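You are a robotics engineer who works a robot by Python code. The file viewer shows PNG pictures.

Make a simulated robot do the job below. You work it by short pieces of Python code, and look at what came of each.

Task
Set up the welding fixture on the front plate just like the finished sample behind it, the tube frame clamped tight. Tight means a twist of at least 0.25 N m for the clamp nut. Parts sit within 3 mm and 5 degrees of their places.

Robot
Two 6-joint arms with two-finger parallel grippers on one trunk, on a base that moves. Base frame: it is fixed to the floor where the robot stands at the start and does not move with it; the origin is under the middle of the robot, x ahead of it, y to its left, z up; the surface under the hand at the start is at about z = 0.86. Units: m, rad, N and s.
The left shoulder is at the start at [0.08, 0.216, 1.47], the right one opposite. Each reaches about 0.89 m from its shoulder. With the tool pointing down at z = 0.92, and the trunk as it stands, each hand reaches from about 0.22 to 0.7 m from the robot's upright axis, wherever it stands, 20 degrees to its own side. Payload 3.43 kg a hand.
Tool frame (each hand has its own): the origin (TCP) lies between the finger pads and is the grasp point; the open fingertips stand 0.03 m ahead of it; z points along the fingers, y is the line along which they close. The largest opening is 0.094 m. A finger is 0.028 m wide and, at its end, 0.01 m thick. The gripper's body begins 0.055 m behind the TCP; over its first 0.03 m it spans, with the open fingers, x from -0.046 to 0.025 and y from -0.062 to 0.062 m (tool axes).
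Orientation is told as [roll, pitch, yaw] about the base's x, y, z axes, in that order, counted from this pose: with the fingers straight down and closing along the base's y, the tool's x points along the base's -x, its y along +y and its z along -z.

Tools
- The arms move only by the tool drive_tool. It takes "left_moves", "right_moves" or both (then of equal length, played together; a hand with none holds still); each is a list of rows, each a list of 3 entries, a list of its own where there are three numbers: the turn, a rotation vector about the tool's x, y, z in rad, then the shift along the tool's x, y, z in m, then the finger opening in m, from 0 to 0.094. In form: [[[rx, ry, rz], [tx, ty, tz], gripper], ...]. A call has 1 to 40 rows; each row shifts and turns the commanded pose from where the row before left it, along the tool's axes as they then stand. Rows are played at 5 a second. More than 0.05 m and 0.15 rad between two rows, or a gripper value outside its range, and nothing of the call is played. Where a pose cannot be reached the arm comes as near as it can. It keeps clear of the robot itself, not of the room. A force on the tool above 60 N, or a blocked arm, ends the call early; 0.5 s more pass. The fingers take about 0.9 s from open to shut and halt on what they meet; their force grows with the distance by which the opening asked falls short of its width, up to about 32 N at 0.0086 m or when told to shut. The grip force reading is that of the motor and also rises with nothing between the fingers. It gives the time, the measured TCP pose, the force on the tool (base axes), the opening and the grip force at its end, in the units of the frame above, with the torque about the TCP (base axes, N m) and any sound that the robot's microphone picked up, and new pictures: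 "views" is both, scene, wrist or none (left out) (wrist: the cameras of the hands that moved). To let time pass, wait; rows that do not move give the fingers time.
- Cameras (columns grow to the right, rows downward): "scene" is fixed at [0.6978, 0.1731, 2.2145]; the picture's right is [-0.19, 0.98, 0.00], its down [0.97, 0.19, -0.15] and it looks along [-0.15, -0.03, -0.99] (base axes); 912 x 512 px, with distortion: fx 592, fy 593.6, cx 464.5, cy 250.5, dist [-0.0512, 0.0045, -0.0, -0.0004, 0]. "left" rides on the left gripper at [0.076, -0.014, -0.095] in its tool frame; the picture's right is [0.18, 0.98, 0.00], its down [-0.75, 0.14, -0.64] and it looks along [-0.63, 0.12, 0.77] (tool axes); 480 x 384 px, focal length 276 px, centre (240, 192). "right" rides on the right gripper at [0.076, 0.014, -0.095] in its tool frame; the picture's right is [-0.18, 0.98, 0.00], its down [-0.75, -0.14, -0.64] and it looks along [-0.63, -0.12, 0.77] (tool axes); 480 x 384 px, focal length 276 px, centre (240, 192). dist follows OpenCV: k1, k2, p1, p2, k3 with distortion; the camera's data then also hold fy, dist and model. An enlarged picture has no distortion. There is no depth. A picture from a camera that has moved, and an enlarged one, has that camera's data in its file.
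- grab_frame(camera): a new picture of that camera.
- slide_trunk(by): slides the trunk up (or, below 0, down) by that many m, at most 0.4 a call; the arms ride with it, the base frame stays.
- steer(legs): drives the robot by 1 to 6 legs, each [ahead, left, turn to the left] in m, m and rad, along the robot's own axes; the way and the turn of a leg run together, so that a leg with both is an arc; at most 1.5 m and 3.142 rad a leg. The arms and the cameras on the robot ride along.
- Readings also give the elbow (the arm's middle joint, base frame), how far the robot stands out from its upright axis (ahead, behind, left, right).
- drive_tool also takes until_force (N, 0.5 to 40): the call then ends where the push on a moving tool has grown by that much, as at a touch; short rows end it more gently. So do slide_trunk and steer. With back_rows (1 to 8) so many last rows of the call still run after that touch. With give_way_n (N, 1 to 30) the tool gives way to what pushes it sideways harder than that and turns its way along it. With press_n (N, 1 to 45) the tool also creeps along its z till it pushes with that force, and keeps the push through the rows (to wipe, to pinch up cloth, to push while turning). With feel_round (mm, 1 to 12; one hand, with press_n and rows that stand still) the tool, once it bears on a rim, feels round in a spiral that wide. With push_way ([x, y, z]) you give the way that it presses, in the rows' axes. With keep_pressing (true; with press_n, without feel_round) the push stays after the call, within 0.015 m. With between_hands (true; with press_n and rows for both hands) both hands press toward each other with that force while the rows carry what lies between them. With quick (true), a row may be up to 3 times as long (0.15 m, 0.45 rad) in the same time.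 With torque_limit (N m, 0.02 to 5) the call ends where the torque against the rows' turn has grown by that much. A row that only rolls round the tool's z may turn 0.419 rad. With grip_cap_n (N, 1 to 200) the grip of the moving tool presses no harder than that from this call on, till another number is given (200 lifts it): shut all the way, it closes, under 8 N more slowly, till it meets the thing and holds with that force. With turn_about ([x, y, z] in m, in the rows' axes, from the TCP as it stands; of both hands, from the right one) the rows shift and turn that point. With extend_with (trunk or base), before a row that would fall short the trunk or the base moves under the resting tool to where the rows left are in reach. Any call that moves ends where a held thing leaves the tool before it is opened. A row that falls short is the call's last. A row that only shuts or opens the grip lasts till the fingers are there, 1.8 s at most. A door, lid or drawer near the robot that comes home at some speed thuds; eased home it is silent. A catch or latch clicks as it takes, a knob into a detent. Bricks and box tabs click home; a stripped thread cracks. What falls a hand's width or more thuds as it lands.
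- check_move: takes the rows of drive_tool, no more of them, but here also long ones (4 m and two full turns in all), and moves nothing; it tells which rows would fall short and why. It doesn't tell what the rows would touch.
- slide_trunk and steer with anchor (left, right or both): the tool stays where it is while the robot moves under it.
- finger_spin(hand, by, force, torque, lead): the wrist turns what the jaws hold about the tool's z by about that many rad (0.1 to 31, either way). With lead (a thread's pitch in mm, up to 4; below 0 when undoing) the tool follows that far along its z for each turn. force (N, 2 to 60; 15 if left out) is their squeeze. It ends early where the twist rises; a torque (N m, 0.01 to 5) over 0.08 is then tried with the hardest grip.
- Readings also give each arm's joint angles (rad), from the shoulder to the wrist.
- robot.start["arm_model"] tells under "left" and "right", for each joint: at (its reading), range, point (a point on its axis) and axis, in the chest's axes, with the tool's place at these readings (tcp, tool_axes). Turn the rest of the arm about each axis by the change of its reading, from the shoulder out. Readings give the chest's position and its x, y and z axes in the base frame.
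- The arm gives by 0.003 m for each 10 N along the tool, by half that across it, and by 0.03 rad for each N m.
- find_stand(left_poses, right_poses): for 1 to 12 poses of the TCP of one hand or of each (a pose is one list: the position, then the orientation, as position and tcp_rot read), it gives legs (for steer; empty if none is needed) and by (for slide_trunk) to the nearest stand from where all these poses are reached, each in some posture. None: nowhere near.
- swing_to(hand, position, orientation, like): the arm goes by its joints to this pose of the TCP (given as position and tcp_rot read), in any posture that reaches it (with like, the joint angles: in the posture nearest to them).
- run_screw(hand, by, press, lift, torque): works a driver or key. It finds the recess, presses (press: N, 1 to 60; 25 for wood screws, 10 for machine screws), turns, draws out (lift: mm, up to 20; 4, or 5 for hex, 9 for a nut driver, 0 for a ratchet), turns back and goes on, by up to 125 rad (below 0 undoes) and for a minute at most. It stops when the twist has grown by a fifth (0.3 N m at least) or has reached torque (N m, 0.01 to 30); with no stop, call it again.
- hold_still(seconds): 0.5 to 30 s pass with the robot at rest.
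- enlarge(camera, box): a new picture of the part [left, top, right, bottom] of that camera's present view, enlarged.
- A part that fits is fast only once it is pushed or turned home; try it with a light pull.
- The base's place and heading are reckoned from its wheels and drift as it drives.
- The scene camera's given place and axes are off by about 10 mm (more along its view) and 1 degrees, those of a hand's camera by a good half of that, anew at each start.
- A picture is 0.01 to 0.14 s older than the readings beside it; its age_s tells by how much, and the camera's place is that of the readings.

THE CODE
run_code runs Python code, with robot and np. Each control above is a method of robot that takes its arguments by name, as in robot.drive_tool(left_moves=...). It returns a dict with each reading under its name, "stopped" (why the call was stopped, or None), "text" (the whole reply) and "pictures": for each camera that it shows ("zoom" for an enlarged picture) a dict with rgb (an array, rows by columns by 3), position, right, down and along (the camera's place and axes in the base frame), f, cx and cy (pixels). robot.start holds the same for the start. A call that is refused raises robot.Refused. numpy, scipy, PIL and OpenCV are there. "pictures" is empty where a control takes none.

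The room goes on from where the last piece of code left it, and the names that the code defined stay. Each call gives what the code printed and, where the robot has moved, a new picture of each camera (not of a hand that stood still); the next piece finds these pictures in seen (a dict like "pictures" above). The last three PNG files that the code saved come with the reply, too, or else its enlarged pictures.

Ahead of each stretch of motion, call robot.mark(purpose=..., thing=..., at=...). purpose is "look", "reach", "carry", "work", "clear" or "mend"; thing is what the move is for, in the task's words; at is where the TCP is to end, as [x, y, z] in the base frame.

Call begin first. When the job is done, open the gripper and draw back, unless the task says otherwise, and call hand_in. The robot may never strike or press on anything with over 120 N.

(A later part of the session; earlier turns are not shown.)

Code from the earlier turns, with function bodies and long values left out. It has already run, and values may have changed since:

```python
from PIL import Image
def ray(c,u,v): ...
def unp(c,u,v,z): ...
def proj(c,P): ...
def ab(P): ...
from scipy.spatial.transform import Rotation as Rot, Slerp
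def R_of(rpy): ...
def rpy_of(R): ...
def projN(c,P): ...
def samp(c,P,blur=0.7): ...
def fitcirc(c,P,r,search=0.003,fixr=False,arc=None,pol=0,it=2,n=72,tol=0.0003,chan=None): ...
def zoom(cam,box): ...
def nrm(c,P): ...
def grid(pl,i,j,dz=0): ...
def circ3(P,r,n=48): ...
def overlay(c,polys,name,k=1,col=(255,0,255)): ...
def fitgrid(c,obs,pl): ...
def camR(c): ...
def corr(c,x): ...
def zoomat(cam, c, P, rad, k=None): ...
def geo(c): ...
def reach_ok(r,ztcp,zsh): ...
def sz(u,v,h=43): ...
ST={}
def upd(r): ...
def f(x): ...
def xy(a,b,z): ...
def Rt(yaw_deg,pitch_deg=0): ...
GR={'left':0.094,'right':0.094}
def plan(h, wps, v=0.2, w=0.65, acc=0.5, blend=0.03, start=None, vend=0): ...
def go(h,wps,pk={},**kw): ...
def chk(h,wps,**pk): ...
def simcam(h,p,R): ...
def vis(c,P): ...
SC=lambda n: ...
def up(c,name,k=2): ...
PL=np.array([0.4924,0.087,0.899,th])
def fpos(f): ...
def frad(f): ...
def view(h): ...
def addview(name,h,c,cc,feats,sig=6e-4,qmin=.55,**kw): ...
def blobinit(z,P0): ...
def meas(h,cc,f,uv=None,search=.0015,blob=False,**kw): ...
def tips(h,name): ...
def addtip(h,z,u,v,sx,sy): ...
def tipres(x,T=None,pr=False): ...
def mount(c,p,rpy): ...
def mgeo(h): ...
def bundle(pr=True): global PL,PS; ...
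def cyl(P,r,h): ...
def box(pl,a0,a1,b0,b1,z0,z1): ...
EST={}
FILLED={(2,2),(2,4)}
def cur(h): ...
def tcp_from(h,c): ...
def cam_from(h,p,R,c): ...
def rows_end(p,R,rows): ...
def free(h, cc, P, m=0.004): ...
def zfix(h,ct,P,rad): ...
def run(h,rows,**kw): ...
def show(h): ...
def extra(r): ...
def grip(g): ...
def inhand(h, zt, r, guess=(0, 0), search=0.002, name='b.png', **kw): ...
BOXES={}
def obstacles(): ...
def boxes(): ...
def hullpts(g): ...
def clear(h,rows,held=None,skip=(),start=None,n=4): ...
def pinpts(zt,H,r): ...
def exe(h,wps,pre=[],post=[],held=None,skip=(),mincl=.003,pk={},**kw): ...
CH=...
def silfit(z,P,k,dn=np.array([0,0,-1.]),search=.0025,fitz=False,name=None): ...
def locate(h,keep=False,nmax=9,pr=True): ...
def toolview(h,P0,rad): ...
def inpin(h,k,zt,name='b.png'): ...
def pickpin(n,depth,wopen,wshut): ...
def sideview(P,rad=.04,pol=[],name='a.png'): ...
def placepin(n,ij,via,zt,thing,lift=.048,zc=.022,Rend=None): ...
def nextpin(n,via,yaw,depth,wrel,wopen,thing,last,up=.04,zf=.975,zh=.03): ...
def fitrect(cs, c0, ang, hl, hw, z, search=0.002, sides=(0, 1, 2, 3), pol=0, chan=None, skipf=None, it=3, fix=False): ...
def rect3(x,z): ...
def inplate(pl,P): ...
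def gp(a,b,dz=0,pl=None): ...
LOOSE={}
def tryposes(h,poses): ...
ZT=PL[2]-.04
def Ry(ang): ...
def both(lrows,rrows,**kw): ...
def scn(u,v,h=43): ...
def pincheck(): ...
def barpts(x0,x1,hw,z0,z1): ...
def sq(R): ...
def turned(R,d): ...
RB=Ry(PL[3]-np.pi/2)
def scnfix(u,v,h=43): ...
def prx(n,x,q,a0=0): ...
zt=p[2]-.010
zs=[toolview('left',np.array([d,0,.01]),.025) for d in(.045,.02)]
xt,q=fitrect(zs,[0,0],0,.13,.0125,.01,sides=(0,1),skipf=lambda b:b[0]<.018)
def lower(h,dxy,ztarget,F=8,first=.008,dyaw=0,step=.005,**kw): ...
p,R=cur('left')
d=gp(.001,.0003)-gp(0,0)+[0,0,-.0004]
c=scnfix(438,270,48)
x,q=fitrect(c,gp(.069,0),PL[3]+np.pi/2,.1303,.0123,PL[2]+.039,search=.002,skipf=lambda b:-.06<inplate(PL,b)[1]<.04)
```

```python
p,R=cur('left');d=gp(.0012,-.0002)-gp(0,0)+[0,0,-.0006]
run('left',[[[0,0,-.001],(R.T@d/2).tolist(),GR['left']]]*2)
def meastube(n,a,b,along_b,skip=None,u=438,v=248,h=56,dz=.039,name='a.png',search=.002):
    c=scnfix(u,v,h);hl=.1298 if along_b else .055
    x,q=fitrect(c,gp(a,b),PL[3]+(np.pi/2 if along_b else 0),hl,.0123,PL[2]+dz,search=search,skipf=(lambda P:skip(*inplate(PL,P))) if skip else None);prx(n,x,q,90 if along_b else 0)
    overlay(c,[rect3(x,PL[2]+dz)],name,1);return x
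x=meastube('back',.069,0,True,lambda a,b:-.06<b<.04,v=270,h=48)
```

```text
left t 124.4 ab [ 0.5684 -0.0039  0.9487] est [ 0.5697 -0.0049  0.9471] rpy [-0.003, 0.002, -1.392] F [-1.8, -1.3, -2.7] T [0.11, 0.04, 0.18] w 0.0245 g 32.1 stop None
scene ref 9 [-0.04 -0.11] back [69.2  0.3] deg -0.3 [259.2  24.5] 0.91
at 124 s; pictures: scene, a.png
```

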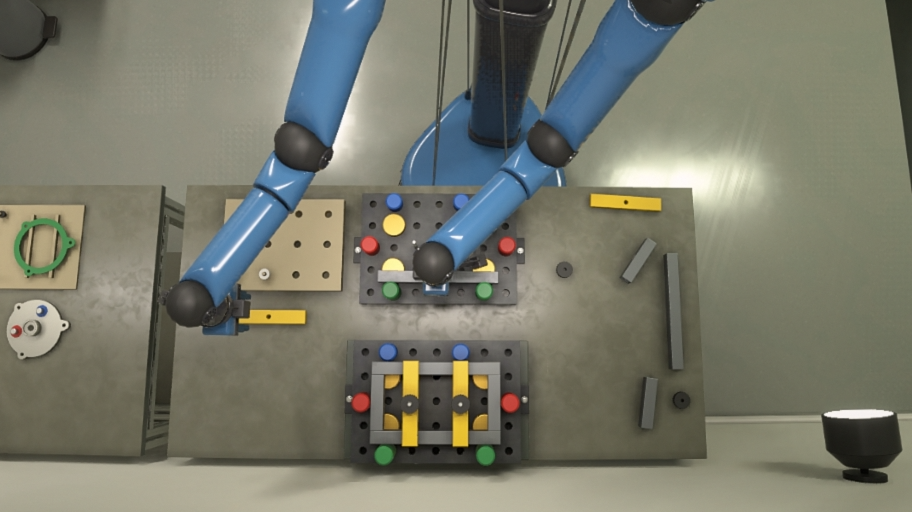

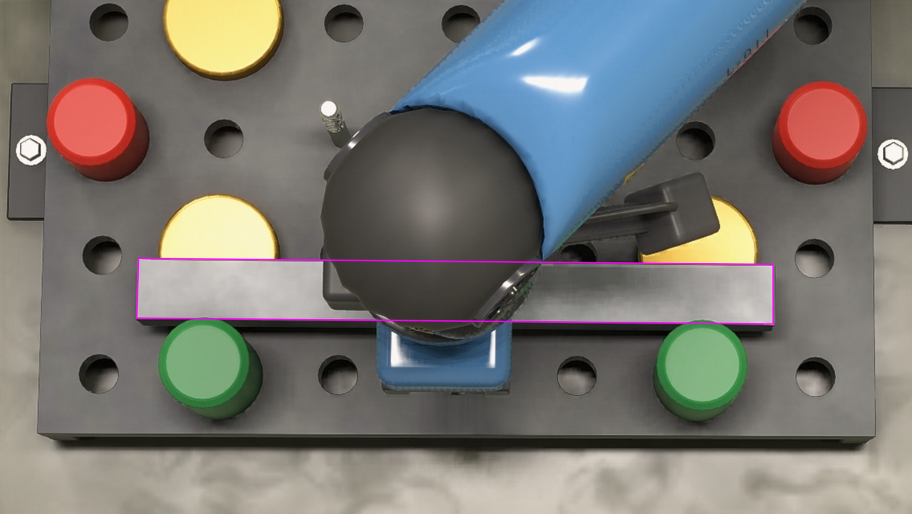

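```python
BOXES['back']=(np.r_[x[:2],PL[2]+.039],x[2],.13,.0125)
p,R=cur('left');robot.mark(purpose='clear',thing='long tube',at=(p+[0,0,.05]).tolist());run('left',grip(.042))
x=LOOSE['long2'];hv=np.r_[x[:2],ZT+.035+.035]
robot.mark(purpose='reach',thing='second long tube',at=[x[0],x[1],ZT+.035])
exe('left',[(p+[0,0,.052],None,None,.15),(gp(.058,.13,.101),None,None),(hv+[0,0,.03],Ry(x[2]),.045),(hv,None,None)],skip=['table'],pk=dict(v=.24,blend=.035))
xb=meastube('back',.069,0,True,v=270,h=48)
def overtube(h,n,dz,ds=(-.035,.035),sides=(0,1),name='b.png'):
    c,cc=view(h);x=LOOSE[n];p,R=tcp_from(h,cc);pm=np.array(ST[h+'_position']);EST[h]=(np.r_[p[:2],(p[2]+pm[2])/2],R);u=np.array([np.cos(x[2]),np.sin(x[2]),0])
    zs=[zoomat(h,cc,np.r_[x[:2],ZT+dz]+u*d,.032) for d in ds]
    x1,q=fitrect(zs,x[:2],x[2],x[3],x[4],ZT+dz,sides=sides,search=.003,skipf=lambda P:not free(h,cc,P,.002));print(n,'seen-expected',((x1-x)*1e3).round(1),'w',round(x1[4]*2e3,1),'q',round(q,2),'tool yaw off',round((sq(R)-x1[2]+np.pi/2)%np.pi-np.pi/2,4))
    overlay(cc,[rect3(x1,ZT+dz)],name,2);return x1,q
x1,q=overtube('left','long2',.025)
```

```text
left t 125.4 ab [ 0.5688 -0.0052  0.9482] est [ 0.5697 -0.0049  0.9471] rpy [-0.003, 0.002, -1.392] F [0.2, 0.6, -0.7] T [0.06, 0.0, 0.01] w 0.042 g 0.0 stop None
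clear: [('hand', 'back', np.float64(6.5), 0), ('hand', 'g1', np.float64(10.0), 5), ('hand', 'long2', np.float64(18.1), 19), ('hand', 'plate', np.float64(20.9), 0)]
left t 130.1 ab [0.6404 0.53   0.9267] est [0.6378 0.5279 0.9289] rpy [-0.005, 0.003, 0.176] F [0.9, -0.8, 0.2] T [0.0, -0.05, 0.02] w 0.0447 g 0.1 stop None
scene ref 11 [ 0.01 -0.1 ] back [69.7  0.2] deg -0.01 [259.3  24. ] 0.84
long2 seen-expected [-0.1  0.8  0.2  0.   0.1] w 24.8 q 0.89 tool yaw off -0.0058
at 130 s; pictures: scene, left, a.png, b.png
```

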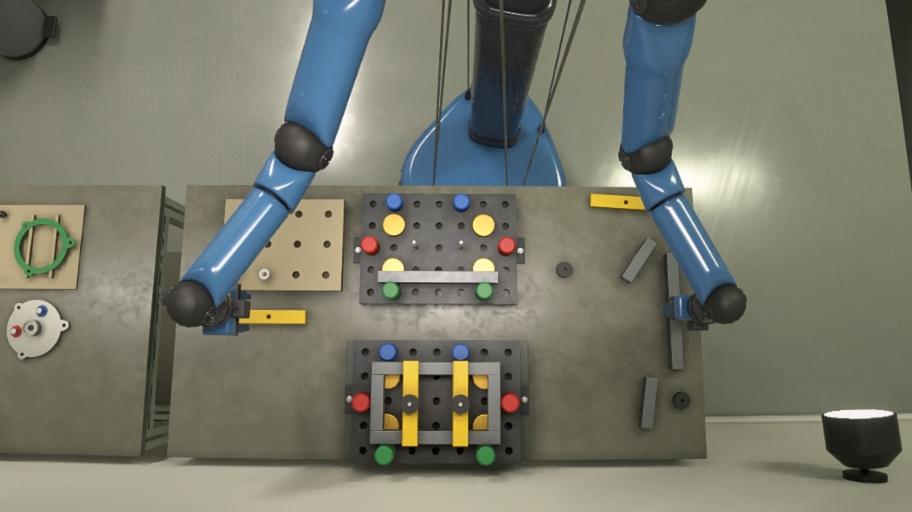

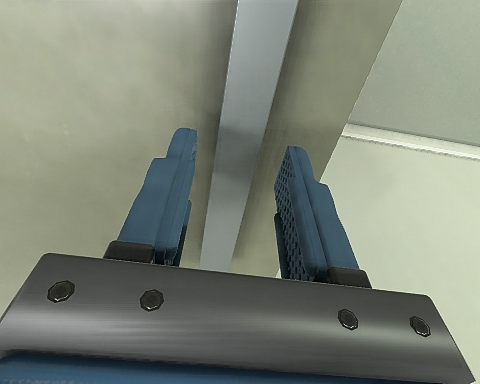

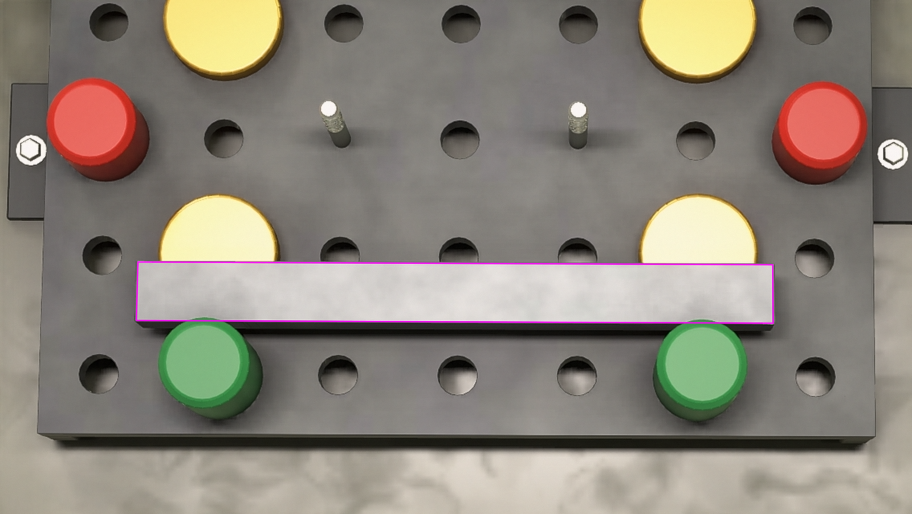

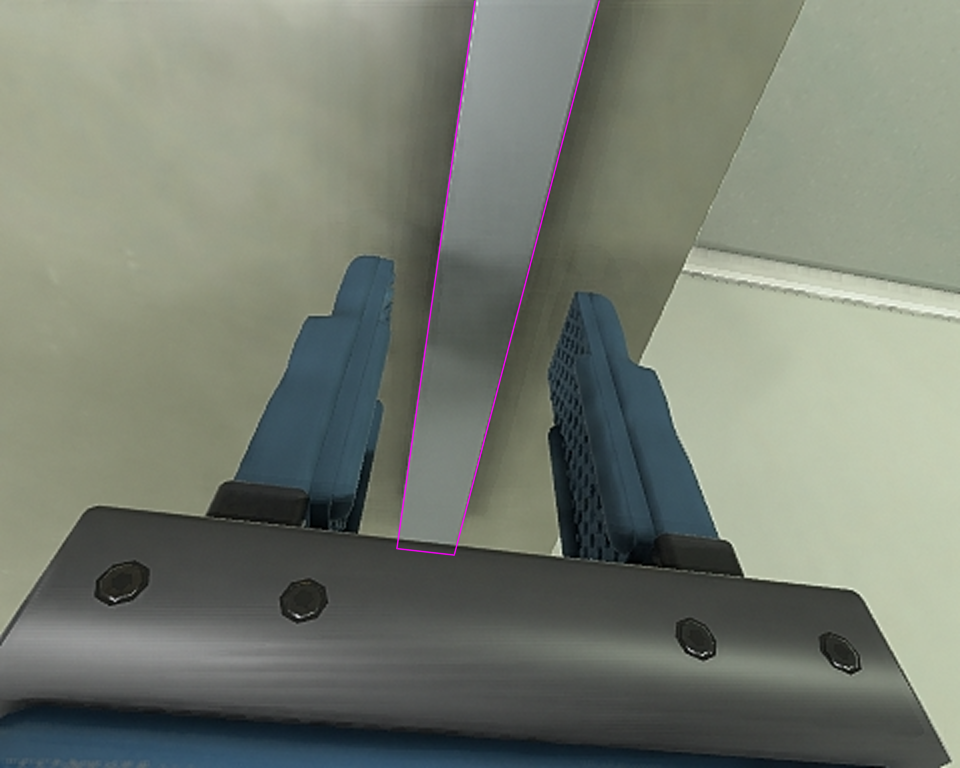

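```python
BOXES['back']=(np.r_[xb[:2],PL[2]+.039],xb[2],.13,.0125)
exe('left',[(np.r_[x1[:2],ZT+.035],None,.04)],post=grip(.012),skip=['table','long2'],pk=dict(v=.1))
assert ST['left_grasp_force']>15 and ST['left_width']>.02
del BOXES['long2']
p,R=cur('left')
robot.mark(purpose='carry',thing='second long tube',at=gp(-.0685,0,.049).tolist())
exe('left',[(p+[0,0,.055],None,None,.13),(gp(-.045,.29,.085),turned(RB,.12),None),(gp(-.058,.17,.087),RB,None),(gp(-.063,0,.085),None,None),(gp(-.0655,0,.064),None,None,.1)],held=barpts(-.131,.131,.0125,.01,.035),skip=['table'],pk=dict(v=.2,blend=.04))
ct=locate('left',keep=True);p,R=cur('left');print('tcp',inplate(PL,p)*1e3,np.degrees(sq(R)-PL[3]),rpy_of(R))
x=meastube('front',*inplate(PL,p),True,lambda a,b:-.075<b<.1,v=226,h=48,dz=p[2]-.01-PL[2],search=.003)
```

```text
clear: [('hand', 'short1', np.float64(79.6), 2), ('hand', 'short2', np.float64(121.1), 2), ('hand', 'nut2', np.float64(149.4), 2), ('hand', 'strapL', np.float64(167.2), 2)]
left t 131.7 ab [0.6374 0.528  0.8944] est [0.6378 0.5286 0.8939] rpy [-0.005, 0.003, 0.178] F [0.4, 0.2, -0.2] T [-0.03, 0.02, 0.03] w 0.0244 g 31.9 stop None
clear: [('part', 'r1', np.float64(2.8), 13), ('part', 'b0', np.float64(4.0), 22), ('part', 'b1', np.float64(4.1), 22), ('part', 'y3', np.float64(15.0), 22)]
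Traceback (most recent call last):
  File "code51", line 7, in <module>
    exe('left',[(p+[0,0,.055],None,None,.13),(gp(-.045,.29,.085),turned(RB,.12),None),(gp(-.058,.17,.087),RB,None),(gp(-.063,0,.085),None,None),(gp(-.0655,0,.064),None,None,.1)],held=barpts(-.131,.131,.0125,.01,.035),skip=['table'],pk=dict(v=.2,blend=.04))
    ~~~^^^^^^^^^^^^^^^^^^^^^^^^^^^^^^^^^^^^^^^^^^^^^^^^^^^^^^^^^^^^^^^^^^^^^^^^^^^^^^^^^^^^^^^^^^^^^^^^^^^^^^^^^^^^^^^^^^^^^^^^^^^^^^^^^^^^^^^^^^^^^^^^^^^^^^^^^^^^^^^^^^^^^^^^^^^^^^^^^^^^^^^^^^^^^^^^^^^^^^^^^^^^^^^^^^^^^^^^^^^^^^^^^^^^^^^^^^^^^^^^^^^^^^^^^
  File "code28", line 8, in exe
    if clear(h,rows,held,skip=skip)<mincl: raise RuntimeError('too close')
                                           ^^^^^^^^^^^^^^^^^^^^^^^^^^^^^^^
RuntimeError: too close
at 132 s; pictures: scene, left
```

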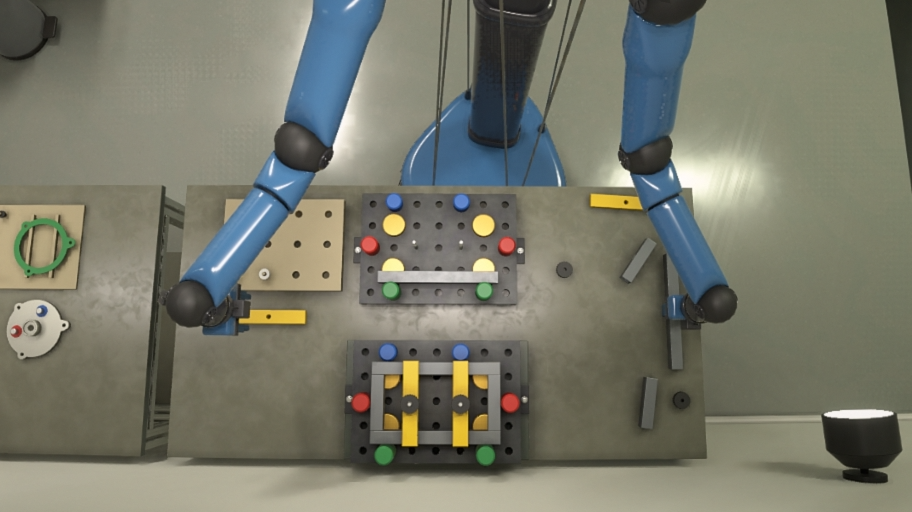

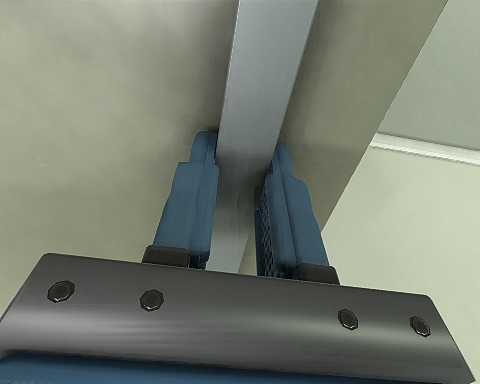

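```python
exe('left',[(p+[0,0,.06],None,None,.13),(gp(-.05,.31,.094),RB,None),(gp(-.06,.15,.094),None,None),(gp(-.063,0,.088),None,None),(gp(-.0655,0,.064),None,None,.1)],held=barpts(-.131,.131,.0125,.01,.035),skip=['table'],pk=dict(v=.2,blend=.04))
ct=locate('left',keep=True);p,R=cur('left');print('tcp',inplate(PL,p)*1e3,np.degrees(sq(R)-PL[3]),rpy_of(R))
x=meastube('front',*inplate(PL,p),True,lambda a,b:-.075<b<.1,v=226,h=48,dz=p[2]-.01-PL[2],search=.003)
```

```text
clear: [('part', 'b0', np.float64(4.0), 24), ('part', 'b1', np.float64(4.1), 24), ('part', 'y3', np.float64(15.0), 24), ('part', 'y0', np.float64(15.0), 24)]
left t 137.1 ab [ 0.431  -0.0047  0.9617] est [ 0.433  -0.0049  0.9629] rpy [-0.005, 0.0, -1.386] F [-0.2, 0.2, -4.0] T [-0.01, 0.02, -0.01] w 0.0244 g 32.1 stop None
fix ['23', '34', '33', '32'] of 6 rms 0.3 cam [-0.   0.4 -0.5 -0.6  0.7 -0.4] vs plan mm [-0.9 -1.4 -1.3] mrad [-2.   5.1 -1.7] vs read [ 1.1 -1.2 -0.2]
tcp [-66.5996  -1.2422] -90.09746995399146 [-0.0053 -0.001  -1.3882]
scene ref 9 [ 0.06 -0.05] front [-67.   -1.7] deg 0.11 [260.1  24.3] 1.0
at 137 s; pictures: scene, left, a.png
```

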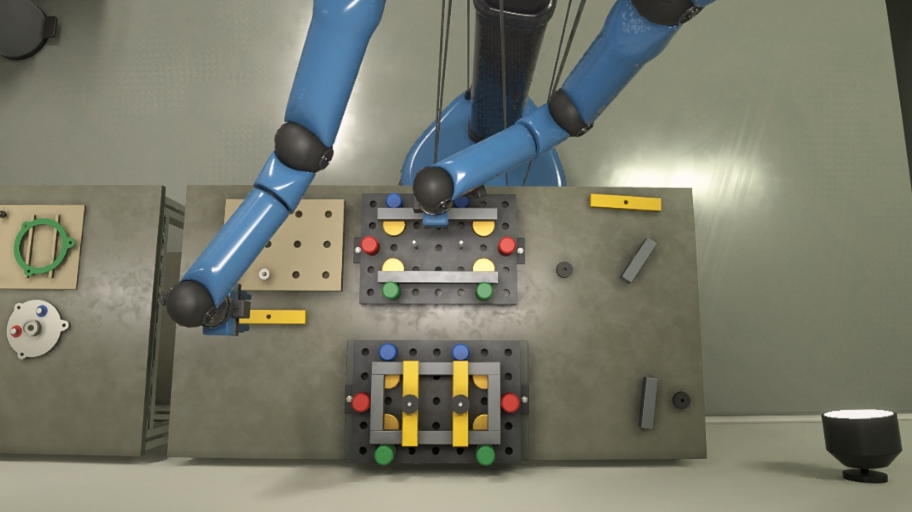

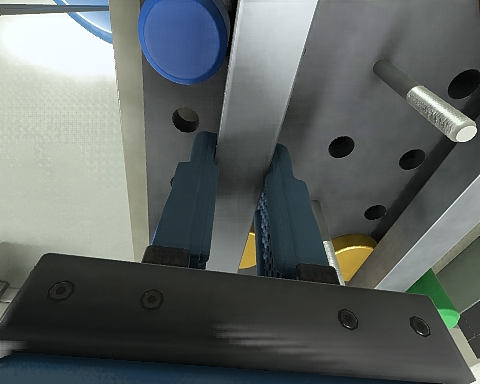

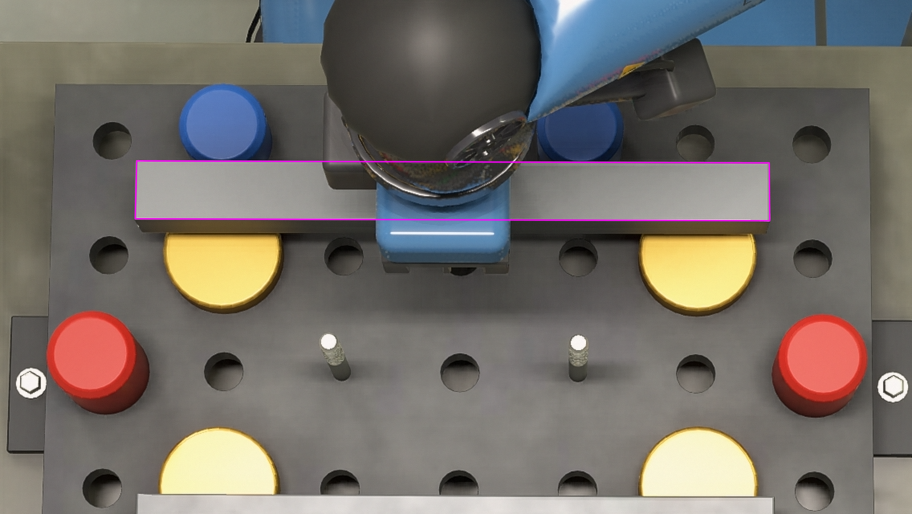

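```python
lower('left',gp(-.0684,0)[:2]-x[:2],PL[2]+.049-.003,first=.012)
x=meastube('front',-.0685,0,True,lambda a,b:-.075<b<.1,v=226,h=48)
```

```text
left t 138.7 ab [ 0.4312 -0.0044  0.9492] est [ 0.4306 -0.005   0.9491] rpy [-0.002, 0.003, -1.386] F [0.1, 0.6, -2.4] T [-0.04, -0.01, 0.02] w 0.0244 g 32.3 stop stopped in row 4 (left hand): the force on the tool changed by as much as was asked; the commanded pose now lies on the row's line, as far along as the tool got
  >> stopped in row 4 (left hand): the force on the tool changed by as much as was asked; the commanded pose now lies on the row's line, as far along as the tool got
scene ref 9 [ 0.05 -0.05] front [-67.2  -1.5] deg 0.2 [260.2  24.5] 1.0
at 139 s; pictures: scene, left, a.png
```

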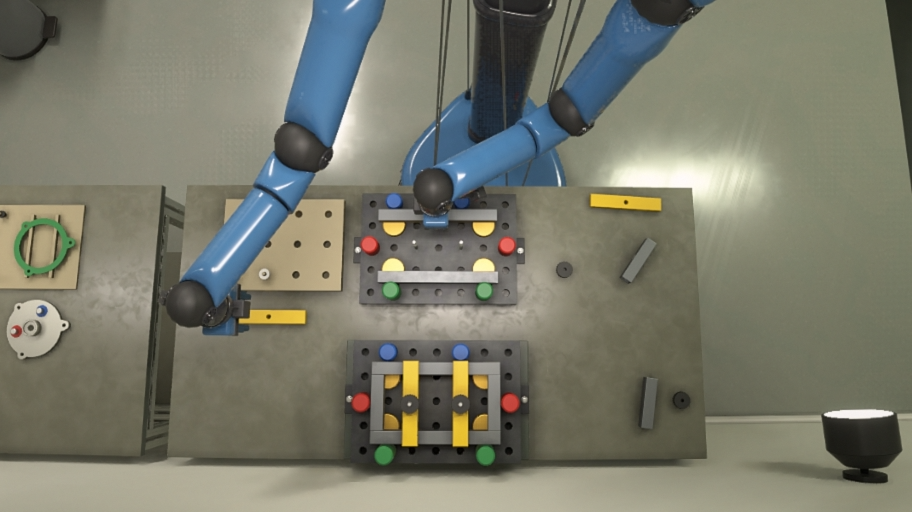

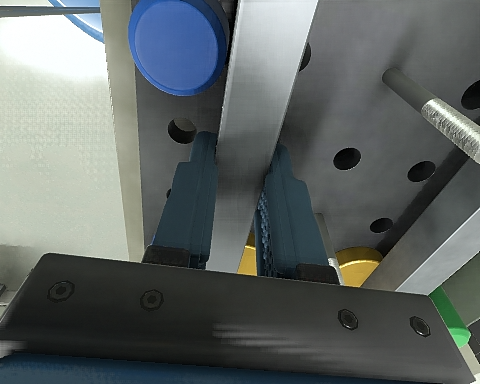

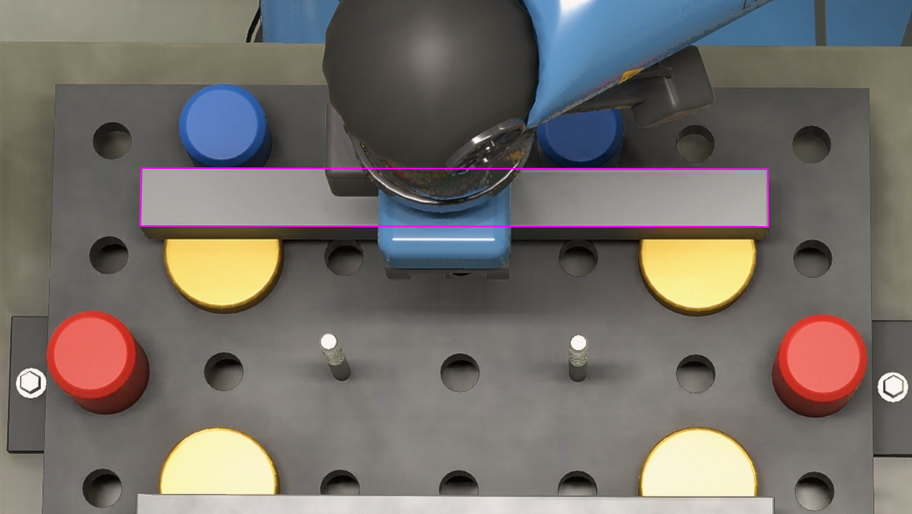

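```python
p,R=cur('left');robot.mark(purpose='work',thing='second long tube against the blue stop pins',at=gp(-.069,0,.049).tolist())
d=gp(-.0018,.0014)-gp(0,0)+[0,0,-.0003]
run('left',[[[0,0,0],(R.T@d/2).tolist(),GR['left']]]*2)
x=meastube('front',-.0685,0,True,lambda a,b:-.075<b<.1,v=226,h=48)
```

```text
left t 139.4 ab [ 0.4289 -0.0034  0.9494] est [ 0.4288 -0.0036  0.9488] rpy [0.0, 0.003, -1.386] F [1.0, 0.8, -0.9] T [0.37, 0.08, 0.0] w 0.0244 g 32.1 stop None
scene ref 10 [ 0.09 -0.07] front [-69.6   0.4] deg 0.19 [260.2  24.4] 1.0
at 140 s; pictures: scene, a.png
```

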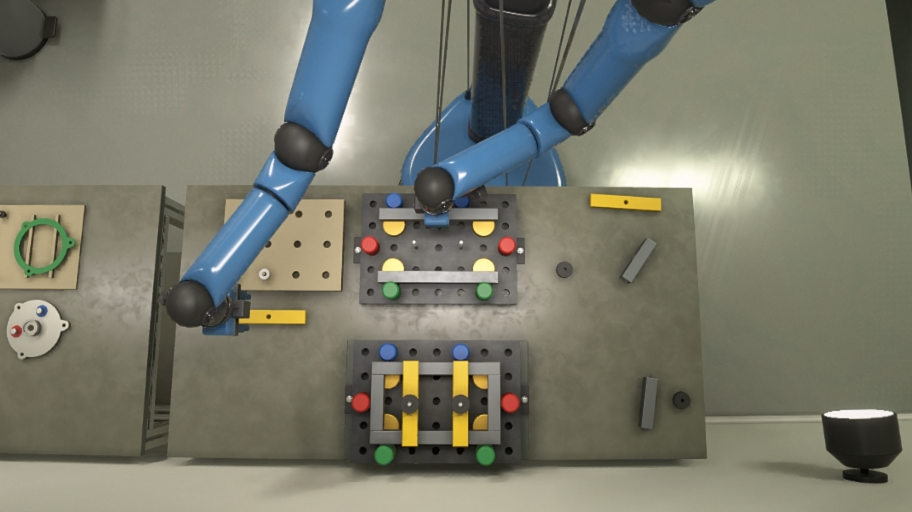

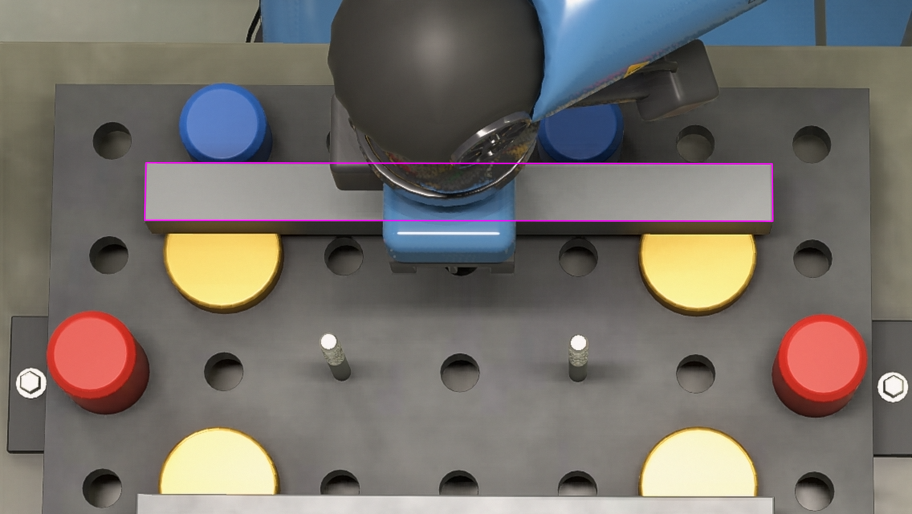

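```python
BOXES['front']=(np.r_[x[:2],PL[2]+.039],x[2],.13,.0125)
def trunk(by):
    r=upd(robot.slide_trunk(by=by))
    for h in('left','right'): EST[h]=(cur(h)[0]+[0,0,by],cur(h)[1]);show(h)
    print(ST['trunk travel left (down, up)']);extra(r)
p,R=cur('left');robot.mark(purpose='clear',thing='second long tube',at=(p+[0,0,.045]).tolist());run('left',grip(.042))
x=LOOSE['short2'];u=np.array([np.cos(x[2]),np.sin(x[2])]);gpnt=x[:2]-.037*u
robot.mark(purpose='reach',thing='short tube',at=[*gpnt,ZT+.035])
exe('left',[(p+[0,0,.045],None,None,.15),(gp(-.05,.13,.096),None,None),(np.r_[gpnt,1.0],Ry(x[2]),.045)],skip=['table'],pk=dict(v=.24,blend=.035))
trunk(-.07)
xf=meastube('front',-.069,0,True,v=226,h=48)
x1,q=overtube('left','short2',.025,ds=(-.04,.02),sides=(0,1,3))
```

```text
left t 140.3 ab [ 0.428  -0.0049  0.9498] est [ 0.4288 -0.0036  0.9488] rpy [-0.002, 0.003, -1.386] F [0.0, 0.4, 0.7] T [-0.01, 0.01, -0.02] w 0.0417 g 0.1 stop None
clear: [('hand', 'front', np.float64(8.3), 0), ('hand', 'b1', np.float64(16.7), 0), ('hand', 'r1', np.float64(20.0), 5), ('hand', 'plate', np.float64(22.5), 0)]
left t 144.7 ab [0.8046 0.4656 1.0001] est [0.8043 0.4658 1.    ] rpy [0.0, -0.001, 0.041] F [-0.1, -0.5, 0.6] T [0.02, -0.01, 0.01] w 0.0447 g 0.0 stop None
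left t 146.1 ab [0.8049 0.4651 0.9312] est [0.8043 0.4658 0.93  ] rpy [0.0, -0.001, 0.041] F [-0.8, 0.1, -0.9] T [-0.01, -0.02, -0.01] w 0.0447 g 0.2 stop None
right t 146.1 ab [ 0.6511 -0.3892  0.993 ] est [ 0.6515 -0.3888  0.99  ] rpy [0.001, 0.004, 1.755] F [0.1, -0.9, -0.5] T [0.0, 0.02, 0.03] w 0.0504 g 0.0 stop None
[-0.731, 0.109]
scene ref 14 [ 0.09 -0.03] front [-69.6   0.2] deg 0.21 [260.2  24.3] 1.0
short2 seen-expected [-0.1  0.7  0.3 -0.   0.3] w 25.2 q 0.93 tool yaw off 0.0015
at 146 s; pictures: scene, right, left, a.png, b.png
```

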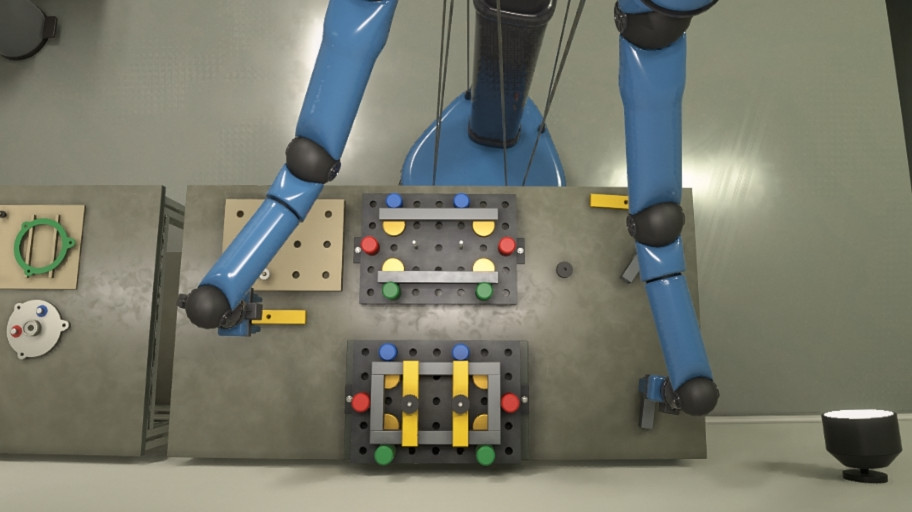

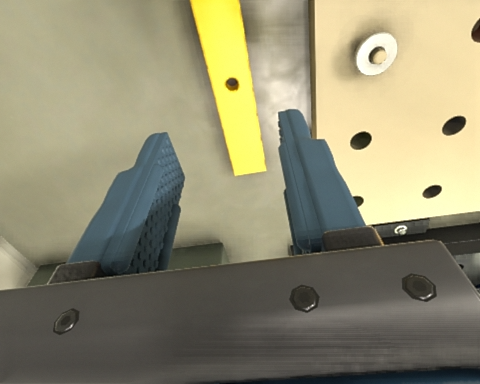

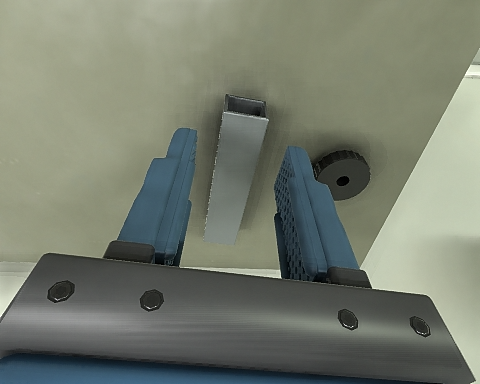

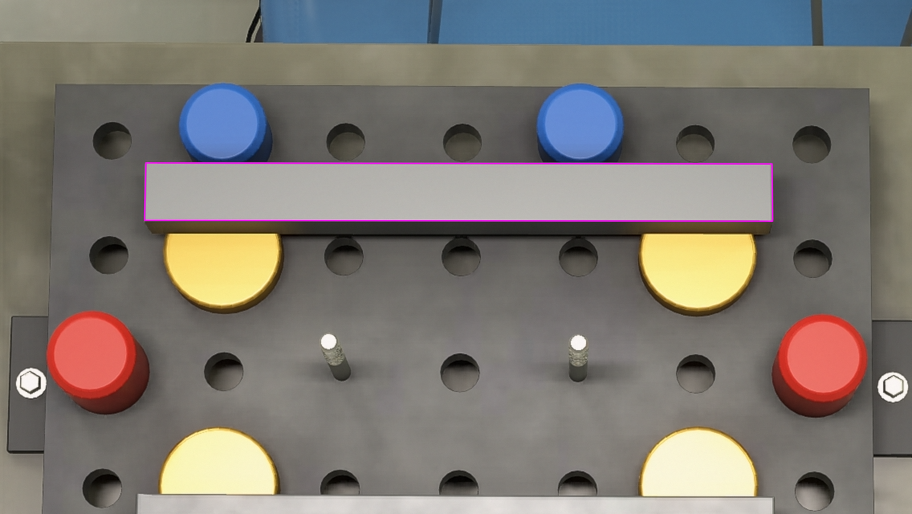

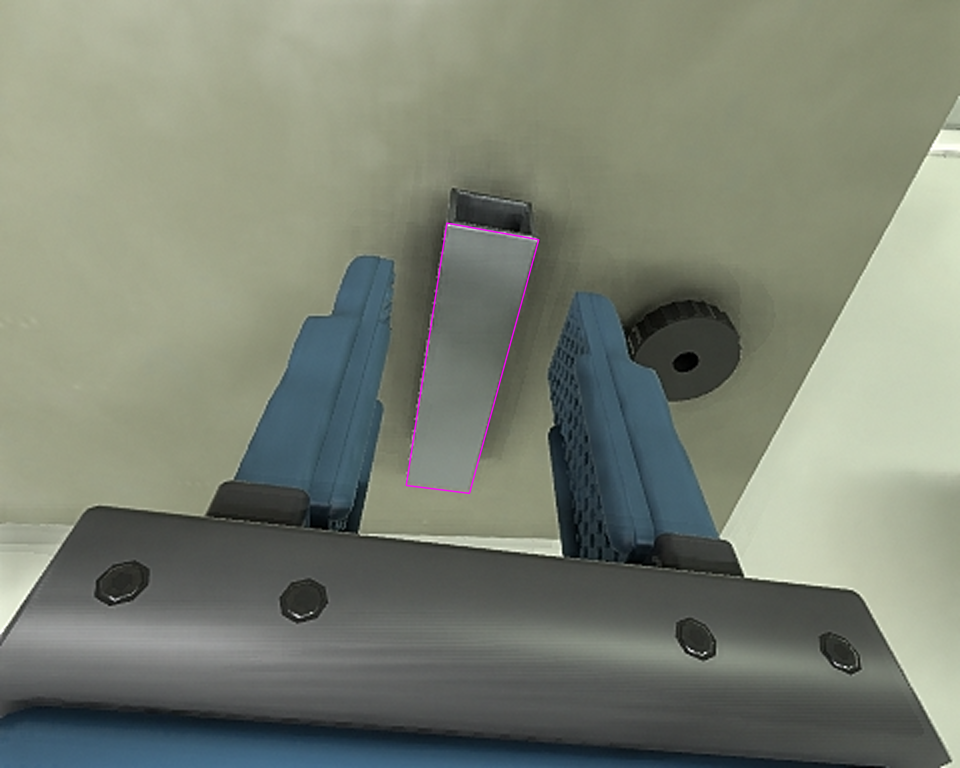

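```python
BOXES['front']=(np.r_[xf[:2],PL[2]+.039],xf[2],.13,.0125)
xs2=x1.copy();u=np.array([np.cos(xs2[2]),np.sin(xs2[2])]);gl=np.r_[xs2[:2]-.0365*u,ZT+.035]
ct=locate('right',keep=True);x=LOOSE['strapR']
z=zfix('right',ct,np.r_[x[:2],ZT+.01],.02);Ph,r_,q=fitcirc(z,np.r_[x[:2],ZT+.01],.005,search=.002);print('hole',(Ph[:2]-x[:2])*1e3,r_,q);overlay(z,[circ3(Ph,r_)],'a.png',2)
u=np.array([np.cos(x[2]),np.sin(x[2]),0]);zs=[zfix('right',ct,np.r_[x[:2],ZT+.01]+u*d,.035) for d in(-.02,.05)]
xr,q=fitrect(zs,x[:2],x[2],x[3],x[4],ZT+.01,sides=(0,1,2),search=.002,chan=CH['y'],pol=-1);print((xr-x)*1e3,q,sq(cur('right')[1])-xr[2])
gr=np.r_[Ph[:2],ZT+.0318]
print(tryposes('right',[(gr,cur('right')[1])]),tryposes('right',[(gr-[0,0,.012],cur('right')[1])]))
```

```text
fix ['w1'] of 1 rms 0.1 cam [ 0.2  0.8  0.2 -0.5  0.1  0.3] vs plan mm [-0.4 -0.2  0.9] mrad [-2.3  0.4 -3.3] vs read [-0.1  0.3 -2.1]
hole [-0.4296  0.3885] 0.004785694672660416 1.0
[-0.6004  1.0105 -1.845   0.      0.0495] 1.0 -0.0014419874991500325
every row is in reach every row is in reach
at 146 s; pictures: scene, a.png
```

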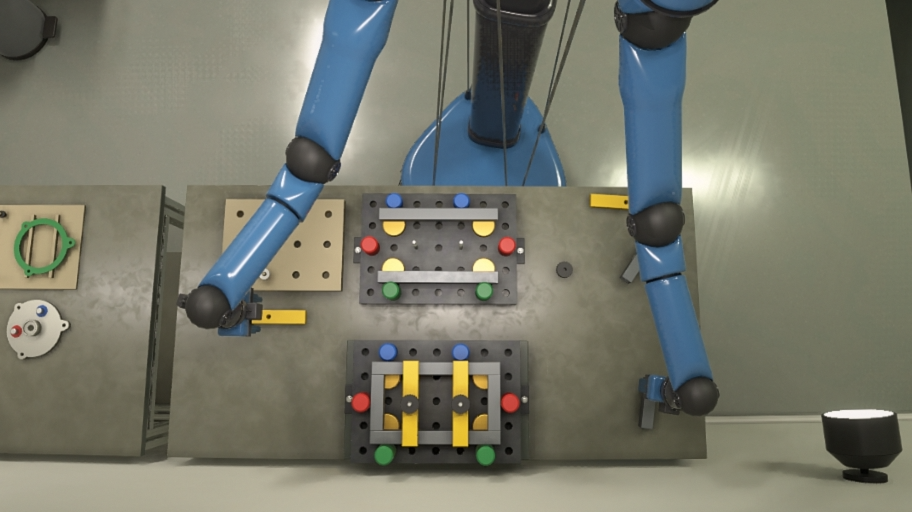

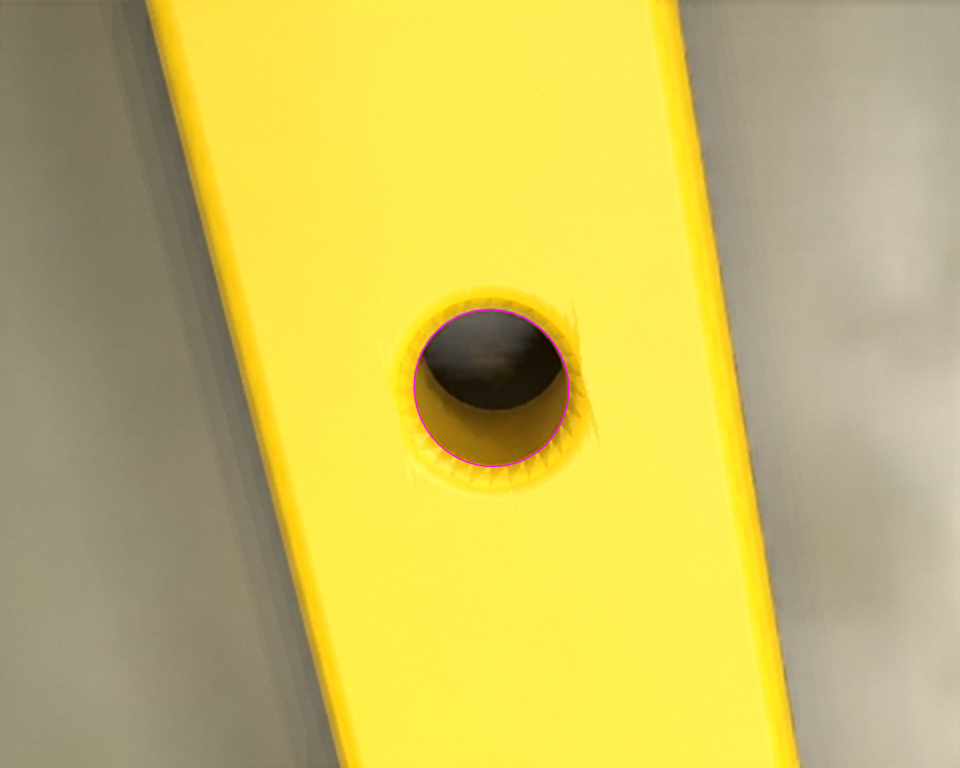

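```python
rl=plan('left',[(gl,None,.04)],v=.06);rr_=plan('right',[(gr+[0,0,.02],None,.046),(gr,None,None,.06)],v=.15)
clear('left',rl,skip=['table','short2']);clear('right',rr_,skip=['table','strapR'])
robot.mark(purpose='reach',thing='short tube and clamp strap',at=gl.tolist())
both(rl,rr_)
Ph_,r_,q=inhand('right',.0218+.0005,.0048,name='a.png')
print(tcp_from('right',view('right')[1])[0]-gr,tcp_from('left',view('left')[1])[0]-gl)
```

```text
clear: [('hand', 'nut2', np.float64(22.8), 3), ('hand', 'short1', np.float64(152.8), 3), ('hand', 'nut1', np.float64(222.1), 3), ('hand', 'sample', np.float64(229.3), 0)]
clear: [('hand', 'tray', np.float64(17.5), 5), ('hand', 'w1', np.float64(42.5), 4), ('hand', 'w0', np.float64(65.4), 5), ('hand', 'sample', np.float64(161.6), 4)]
left t 147.9 ab [0.8043 0.4661 0.8948] est [0.8048 0.4664 0.8939] rpy [0.0, -0.001, 0.039] F [-0.3, -0.1, -0.9] T [0.0, 0.01, 0.01] w 0.0406 g 0.0 stop None
right t 147.9 ab [ 0.6507 -0.3874  0.8905] est [ 0.6511 -0.3883  0.8907] rpy [-0.002, -0.002, 1.755] F [-0.2, -1.2, 0.2] T [-0.02, 0.0, 0.0] w 0.0459 g 0.1 stop None
in tool [-0.37 -0.81 22.3 ] r 4.94 q 0.79 by radius [ 1.63 -0.23 19.11]
[-0.0006  0.0003  0.0005] [ 0.0012  0.0005 -0.0006]
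at 148 s; pictures: scene, right, left, a.png
```

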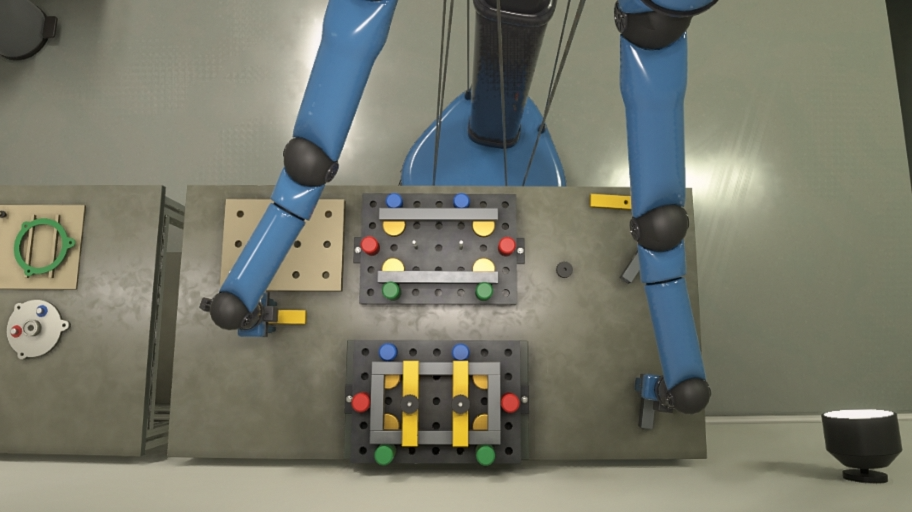

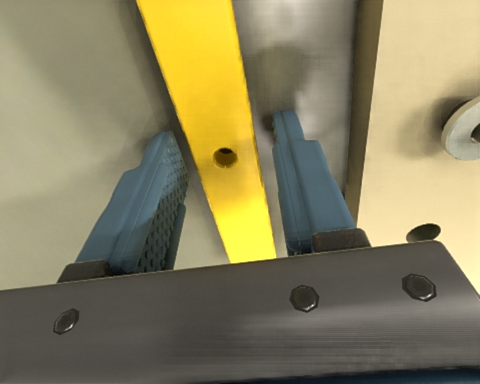

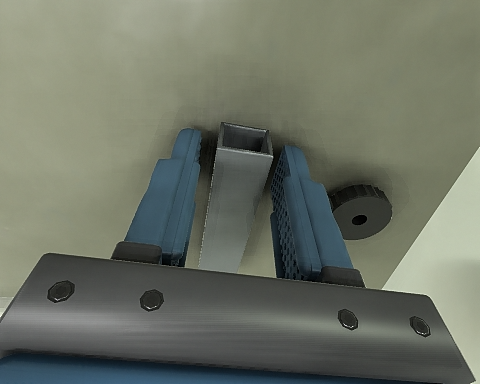

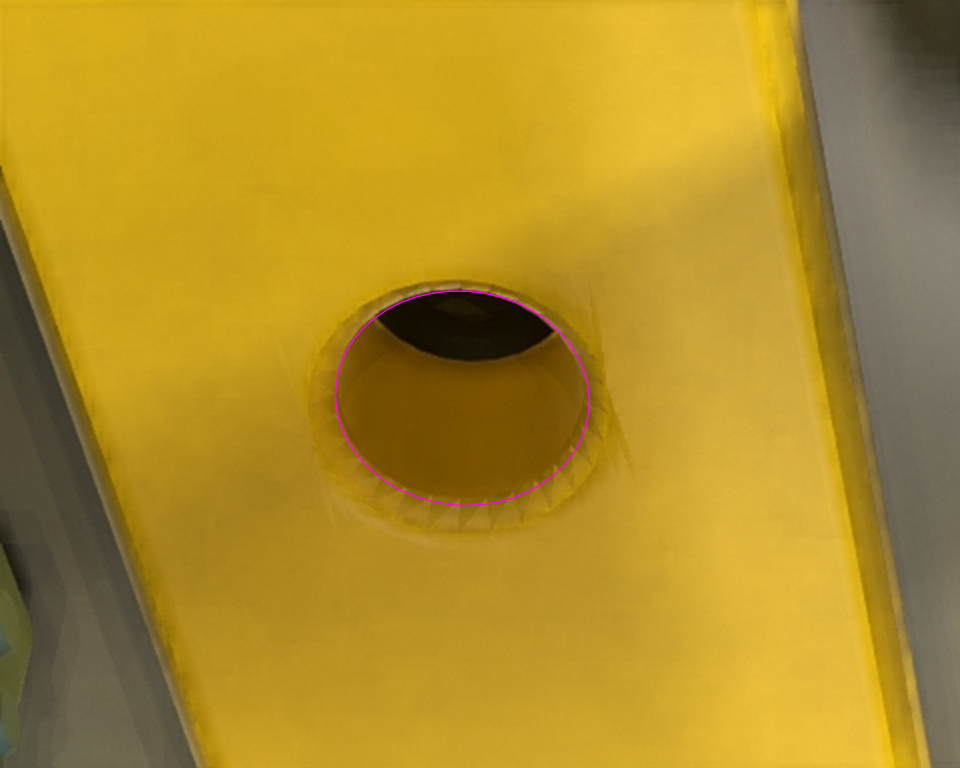

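```python
both(grip(.012),grip(.017))
assert ST['left_grasp_force']>15 and ST['left_width']>.02 and ST['right_grasp_force']>15 and ST['right_width']>.026
del BOXES['short2'],BOXES['strapR']
def shortin(name='b.png'):
    zs=[toolview('left',np.array([d,0,.01]),.022) for d in(.012,-.03)]
    xt,q=fitrect(zs,[-.0365,0],0,.055,.0125,.01,sides=(0,1,2),skipf=lambda b:abs(b[1])>.011 and b[0]>-.05 and b[0]<.016 and b[1]<0,search=.002)
    overlay(zs[0],[rect3(xt,.01)],name,2);print('tube in tool',(xt*1e3).round(1),q);return xt
robot.mark(purpose='carry',thing='short tube',at=gp(-.0365,-.118,.049).tolist())
trunk(.10)
RS=Ry(PL[3]);held=barpts(-.092,.0185,.0125,.01,.035)
exe('left',[(xy(.58,.25,1.02),RS,None),(gp(-.0365,-.1,.121),None,None),(gp(-.0365,-.116,.108),None,None),(gp(-.0365,-.116,.083),None,None,.1)],held=held,skip=['table'],pk=dict(v=.2,blend=.03))
ct=locate('left',keep=True);p,R=cur('left');print('tcp',inplate(PL,p)*1e3,p[2]-PL[2],np.degrees(sq(R)-PL[3]),rpy_of(R))
xt=shortin()
Image.fromarray(scn(400,248,43)['rgb']).save('a.png')
```

```text
left t 148.9 ab [0.8045 0.466  0.8943] est [0.8048 0.4664 0.8939] rpy [0.0, -0.001, 0.039] F [0.5, 0.3, -0.5] T [0.02, -0.04, -0.03] w 0.0244 g 31.6 stop None
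right t 148.9 ab [ 0.651  -0.3875  0.8902] est [ 0.6511 -0.3883  0.8907] rpy [-0.002, -0.002, 1.755] F [-0.2, 0.7, -1.4] T [-0.03, 0.02, 0.04] w 0.0291 g 31.8 stop None
left t 150.7 ab [0.8043 0.4658 0.9938] est [0.8048 0.4664 0.9939] rpy [-0.002, 0.002, 0.039] F [0.1, -0.3, -1.9] T [0.01, 0.07, -0.02] w 0.0244 g 31.9 stop None
right t 150.7 ab [ 0.6507 -0.388   0.99  ] est [ 0.6511 -0.3883  0.9907] rpy [-0.002, -0.002, 1.755] F [-0.2, 0.2, -1.1] T [0.02, -0.02, 0.02] w 0.0291 g 31.6 stop None
[-0.831, 0.009]
clear: [('part', 'r0', np.float64(4.2), 20), ('part', 'front', np.float64(9.1), 20), ('part', 'back', np.float64(9.2), 20), ('hand', 'r0', np.float64(10.1), 20)]
left t 155.3 ab [ 0.4588 -0.1193  0.9814] est [ 0.4616 -0.121   0.9819] rpy [0.004, 0.002, 0.18] F [0.1, 0.1, -1.5] T [-0.03, 0.04, -0.02] w 0.0244 g 31.7 stop None
fix ['10', '02', '03', '23', '33', '34'] of 9 rms 0.2 cam [-0.  -0.3 -0.8 -0.3  0.8  0. ] vs plan mm [-2.3  0.3 -2. ] mrad [ 3.8  1.1 -4.1] vs read [ 0.8 -0.8 -1.5]
tcp [ -38.6827 -115.2962] 0.08102667726590573 -0.23505816099396573 [0.0039 0.0004 0.1802]
tube in tool [-37.3  -0.    0.7  55.   12.5] 0.8571428571428571
at 155 s; pictures: scene, right, left, b.png, a.png
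```

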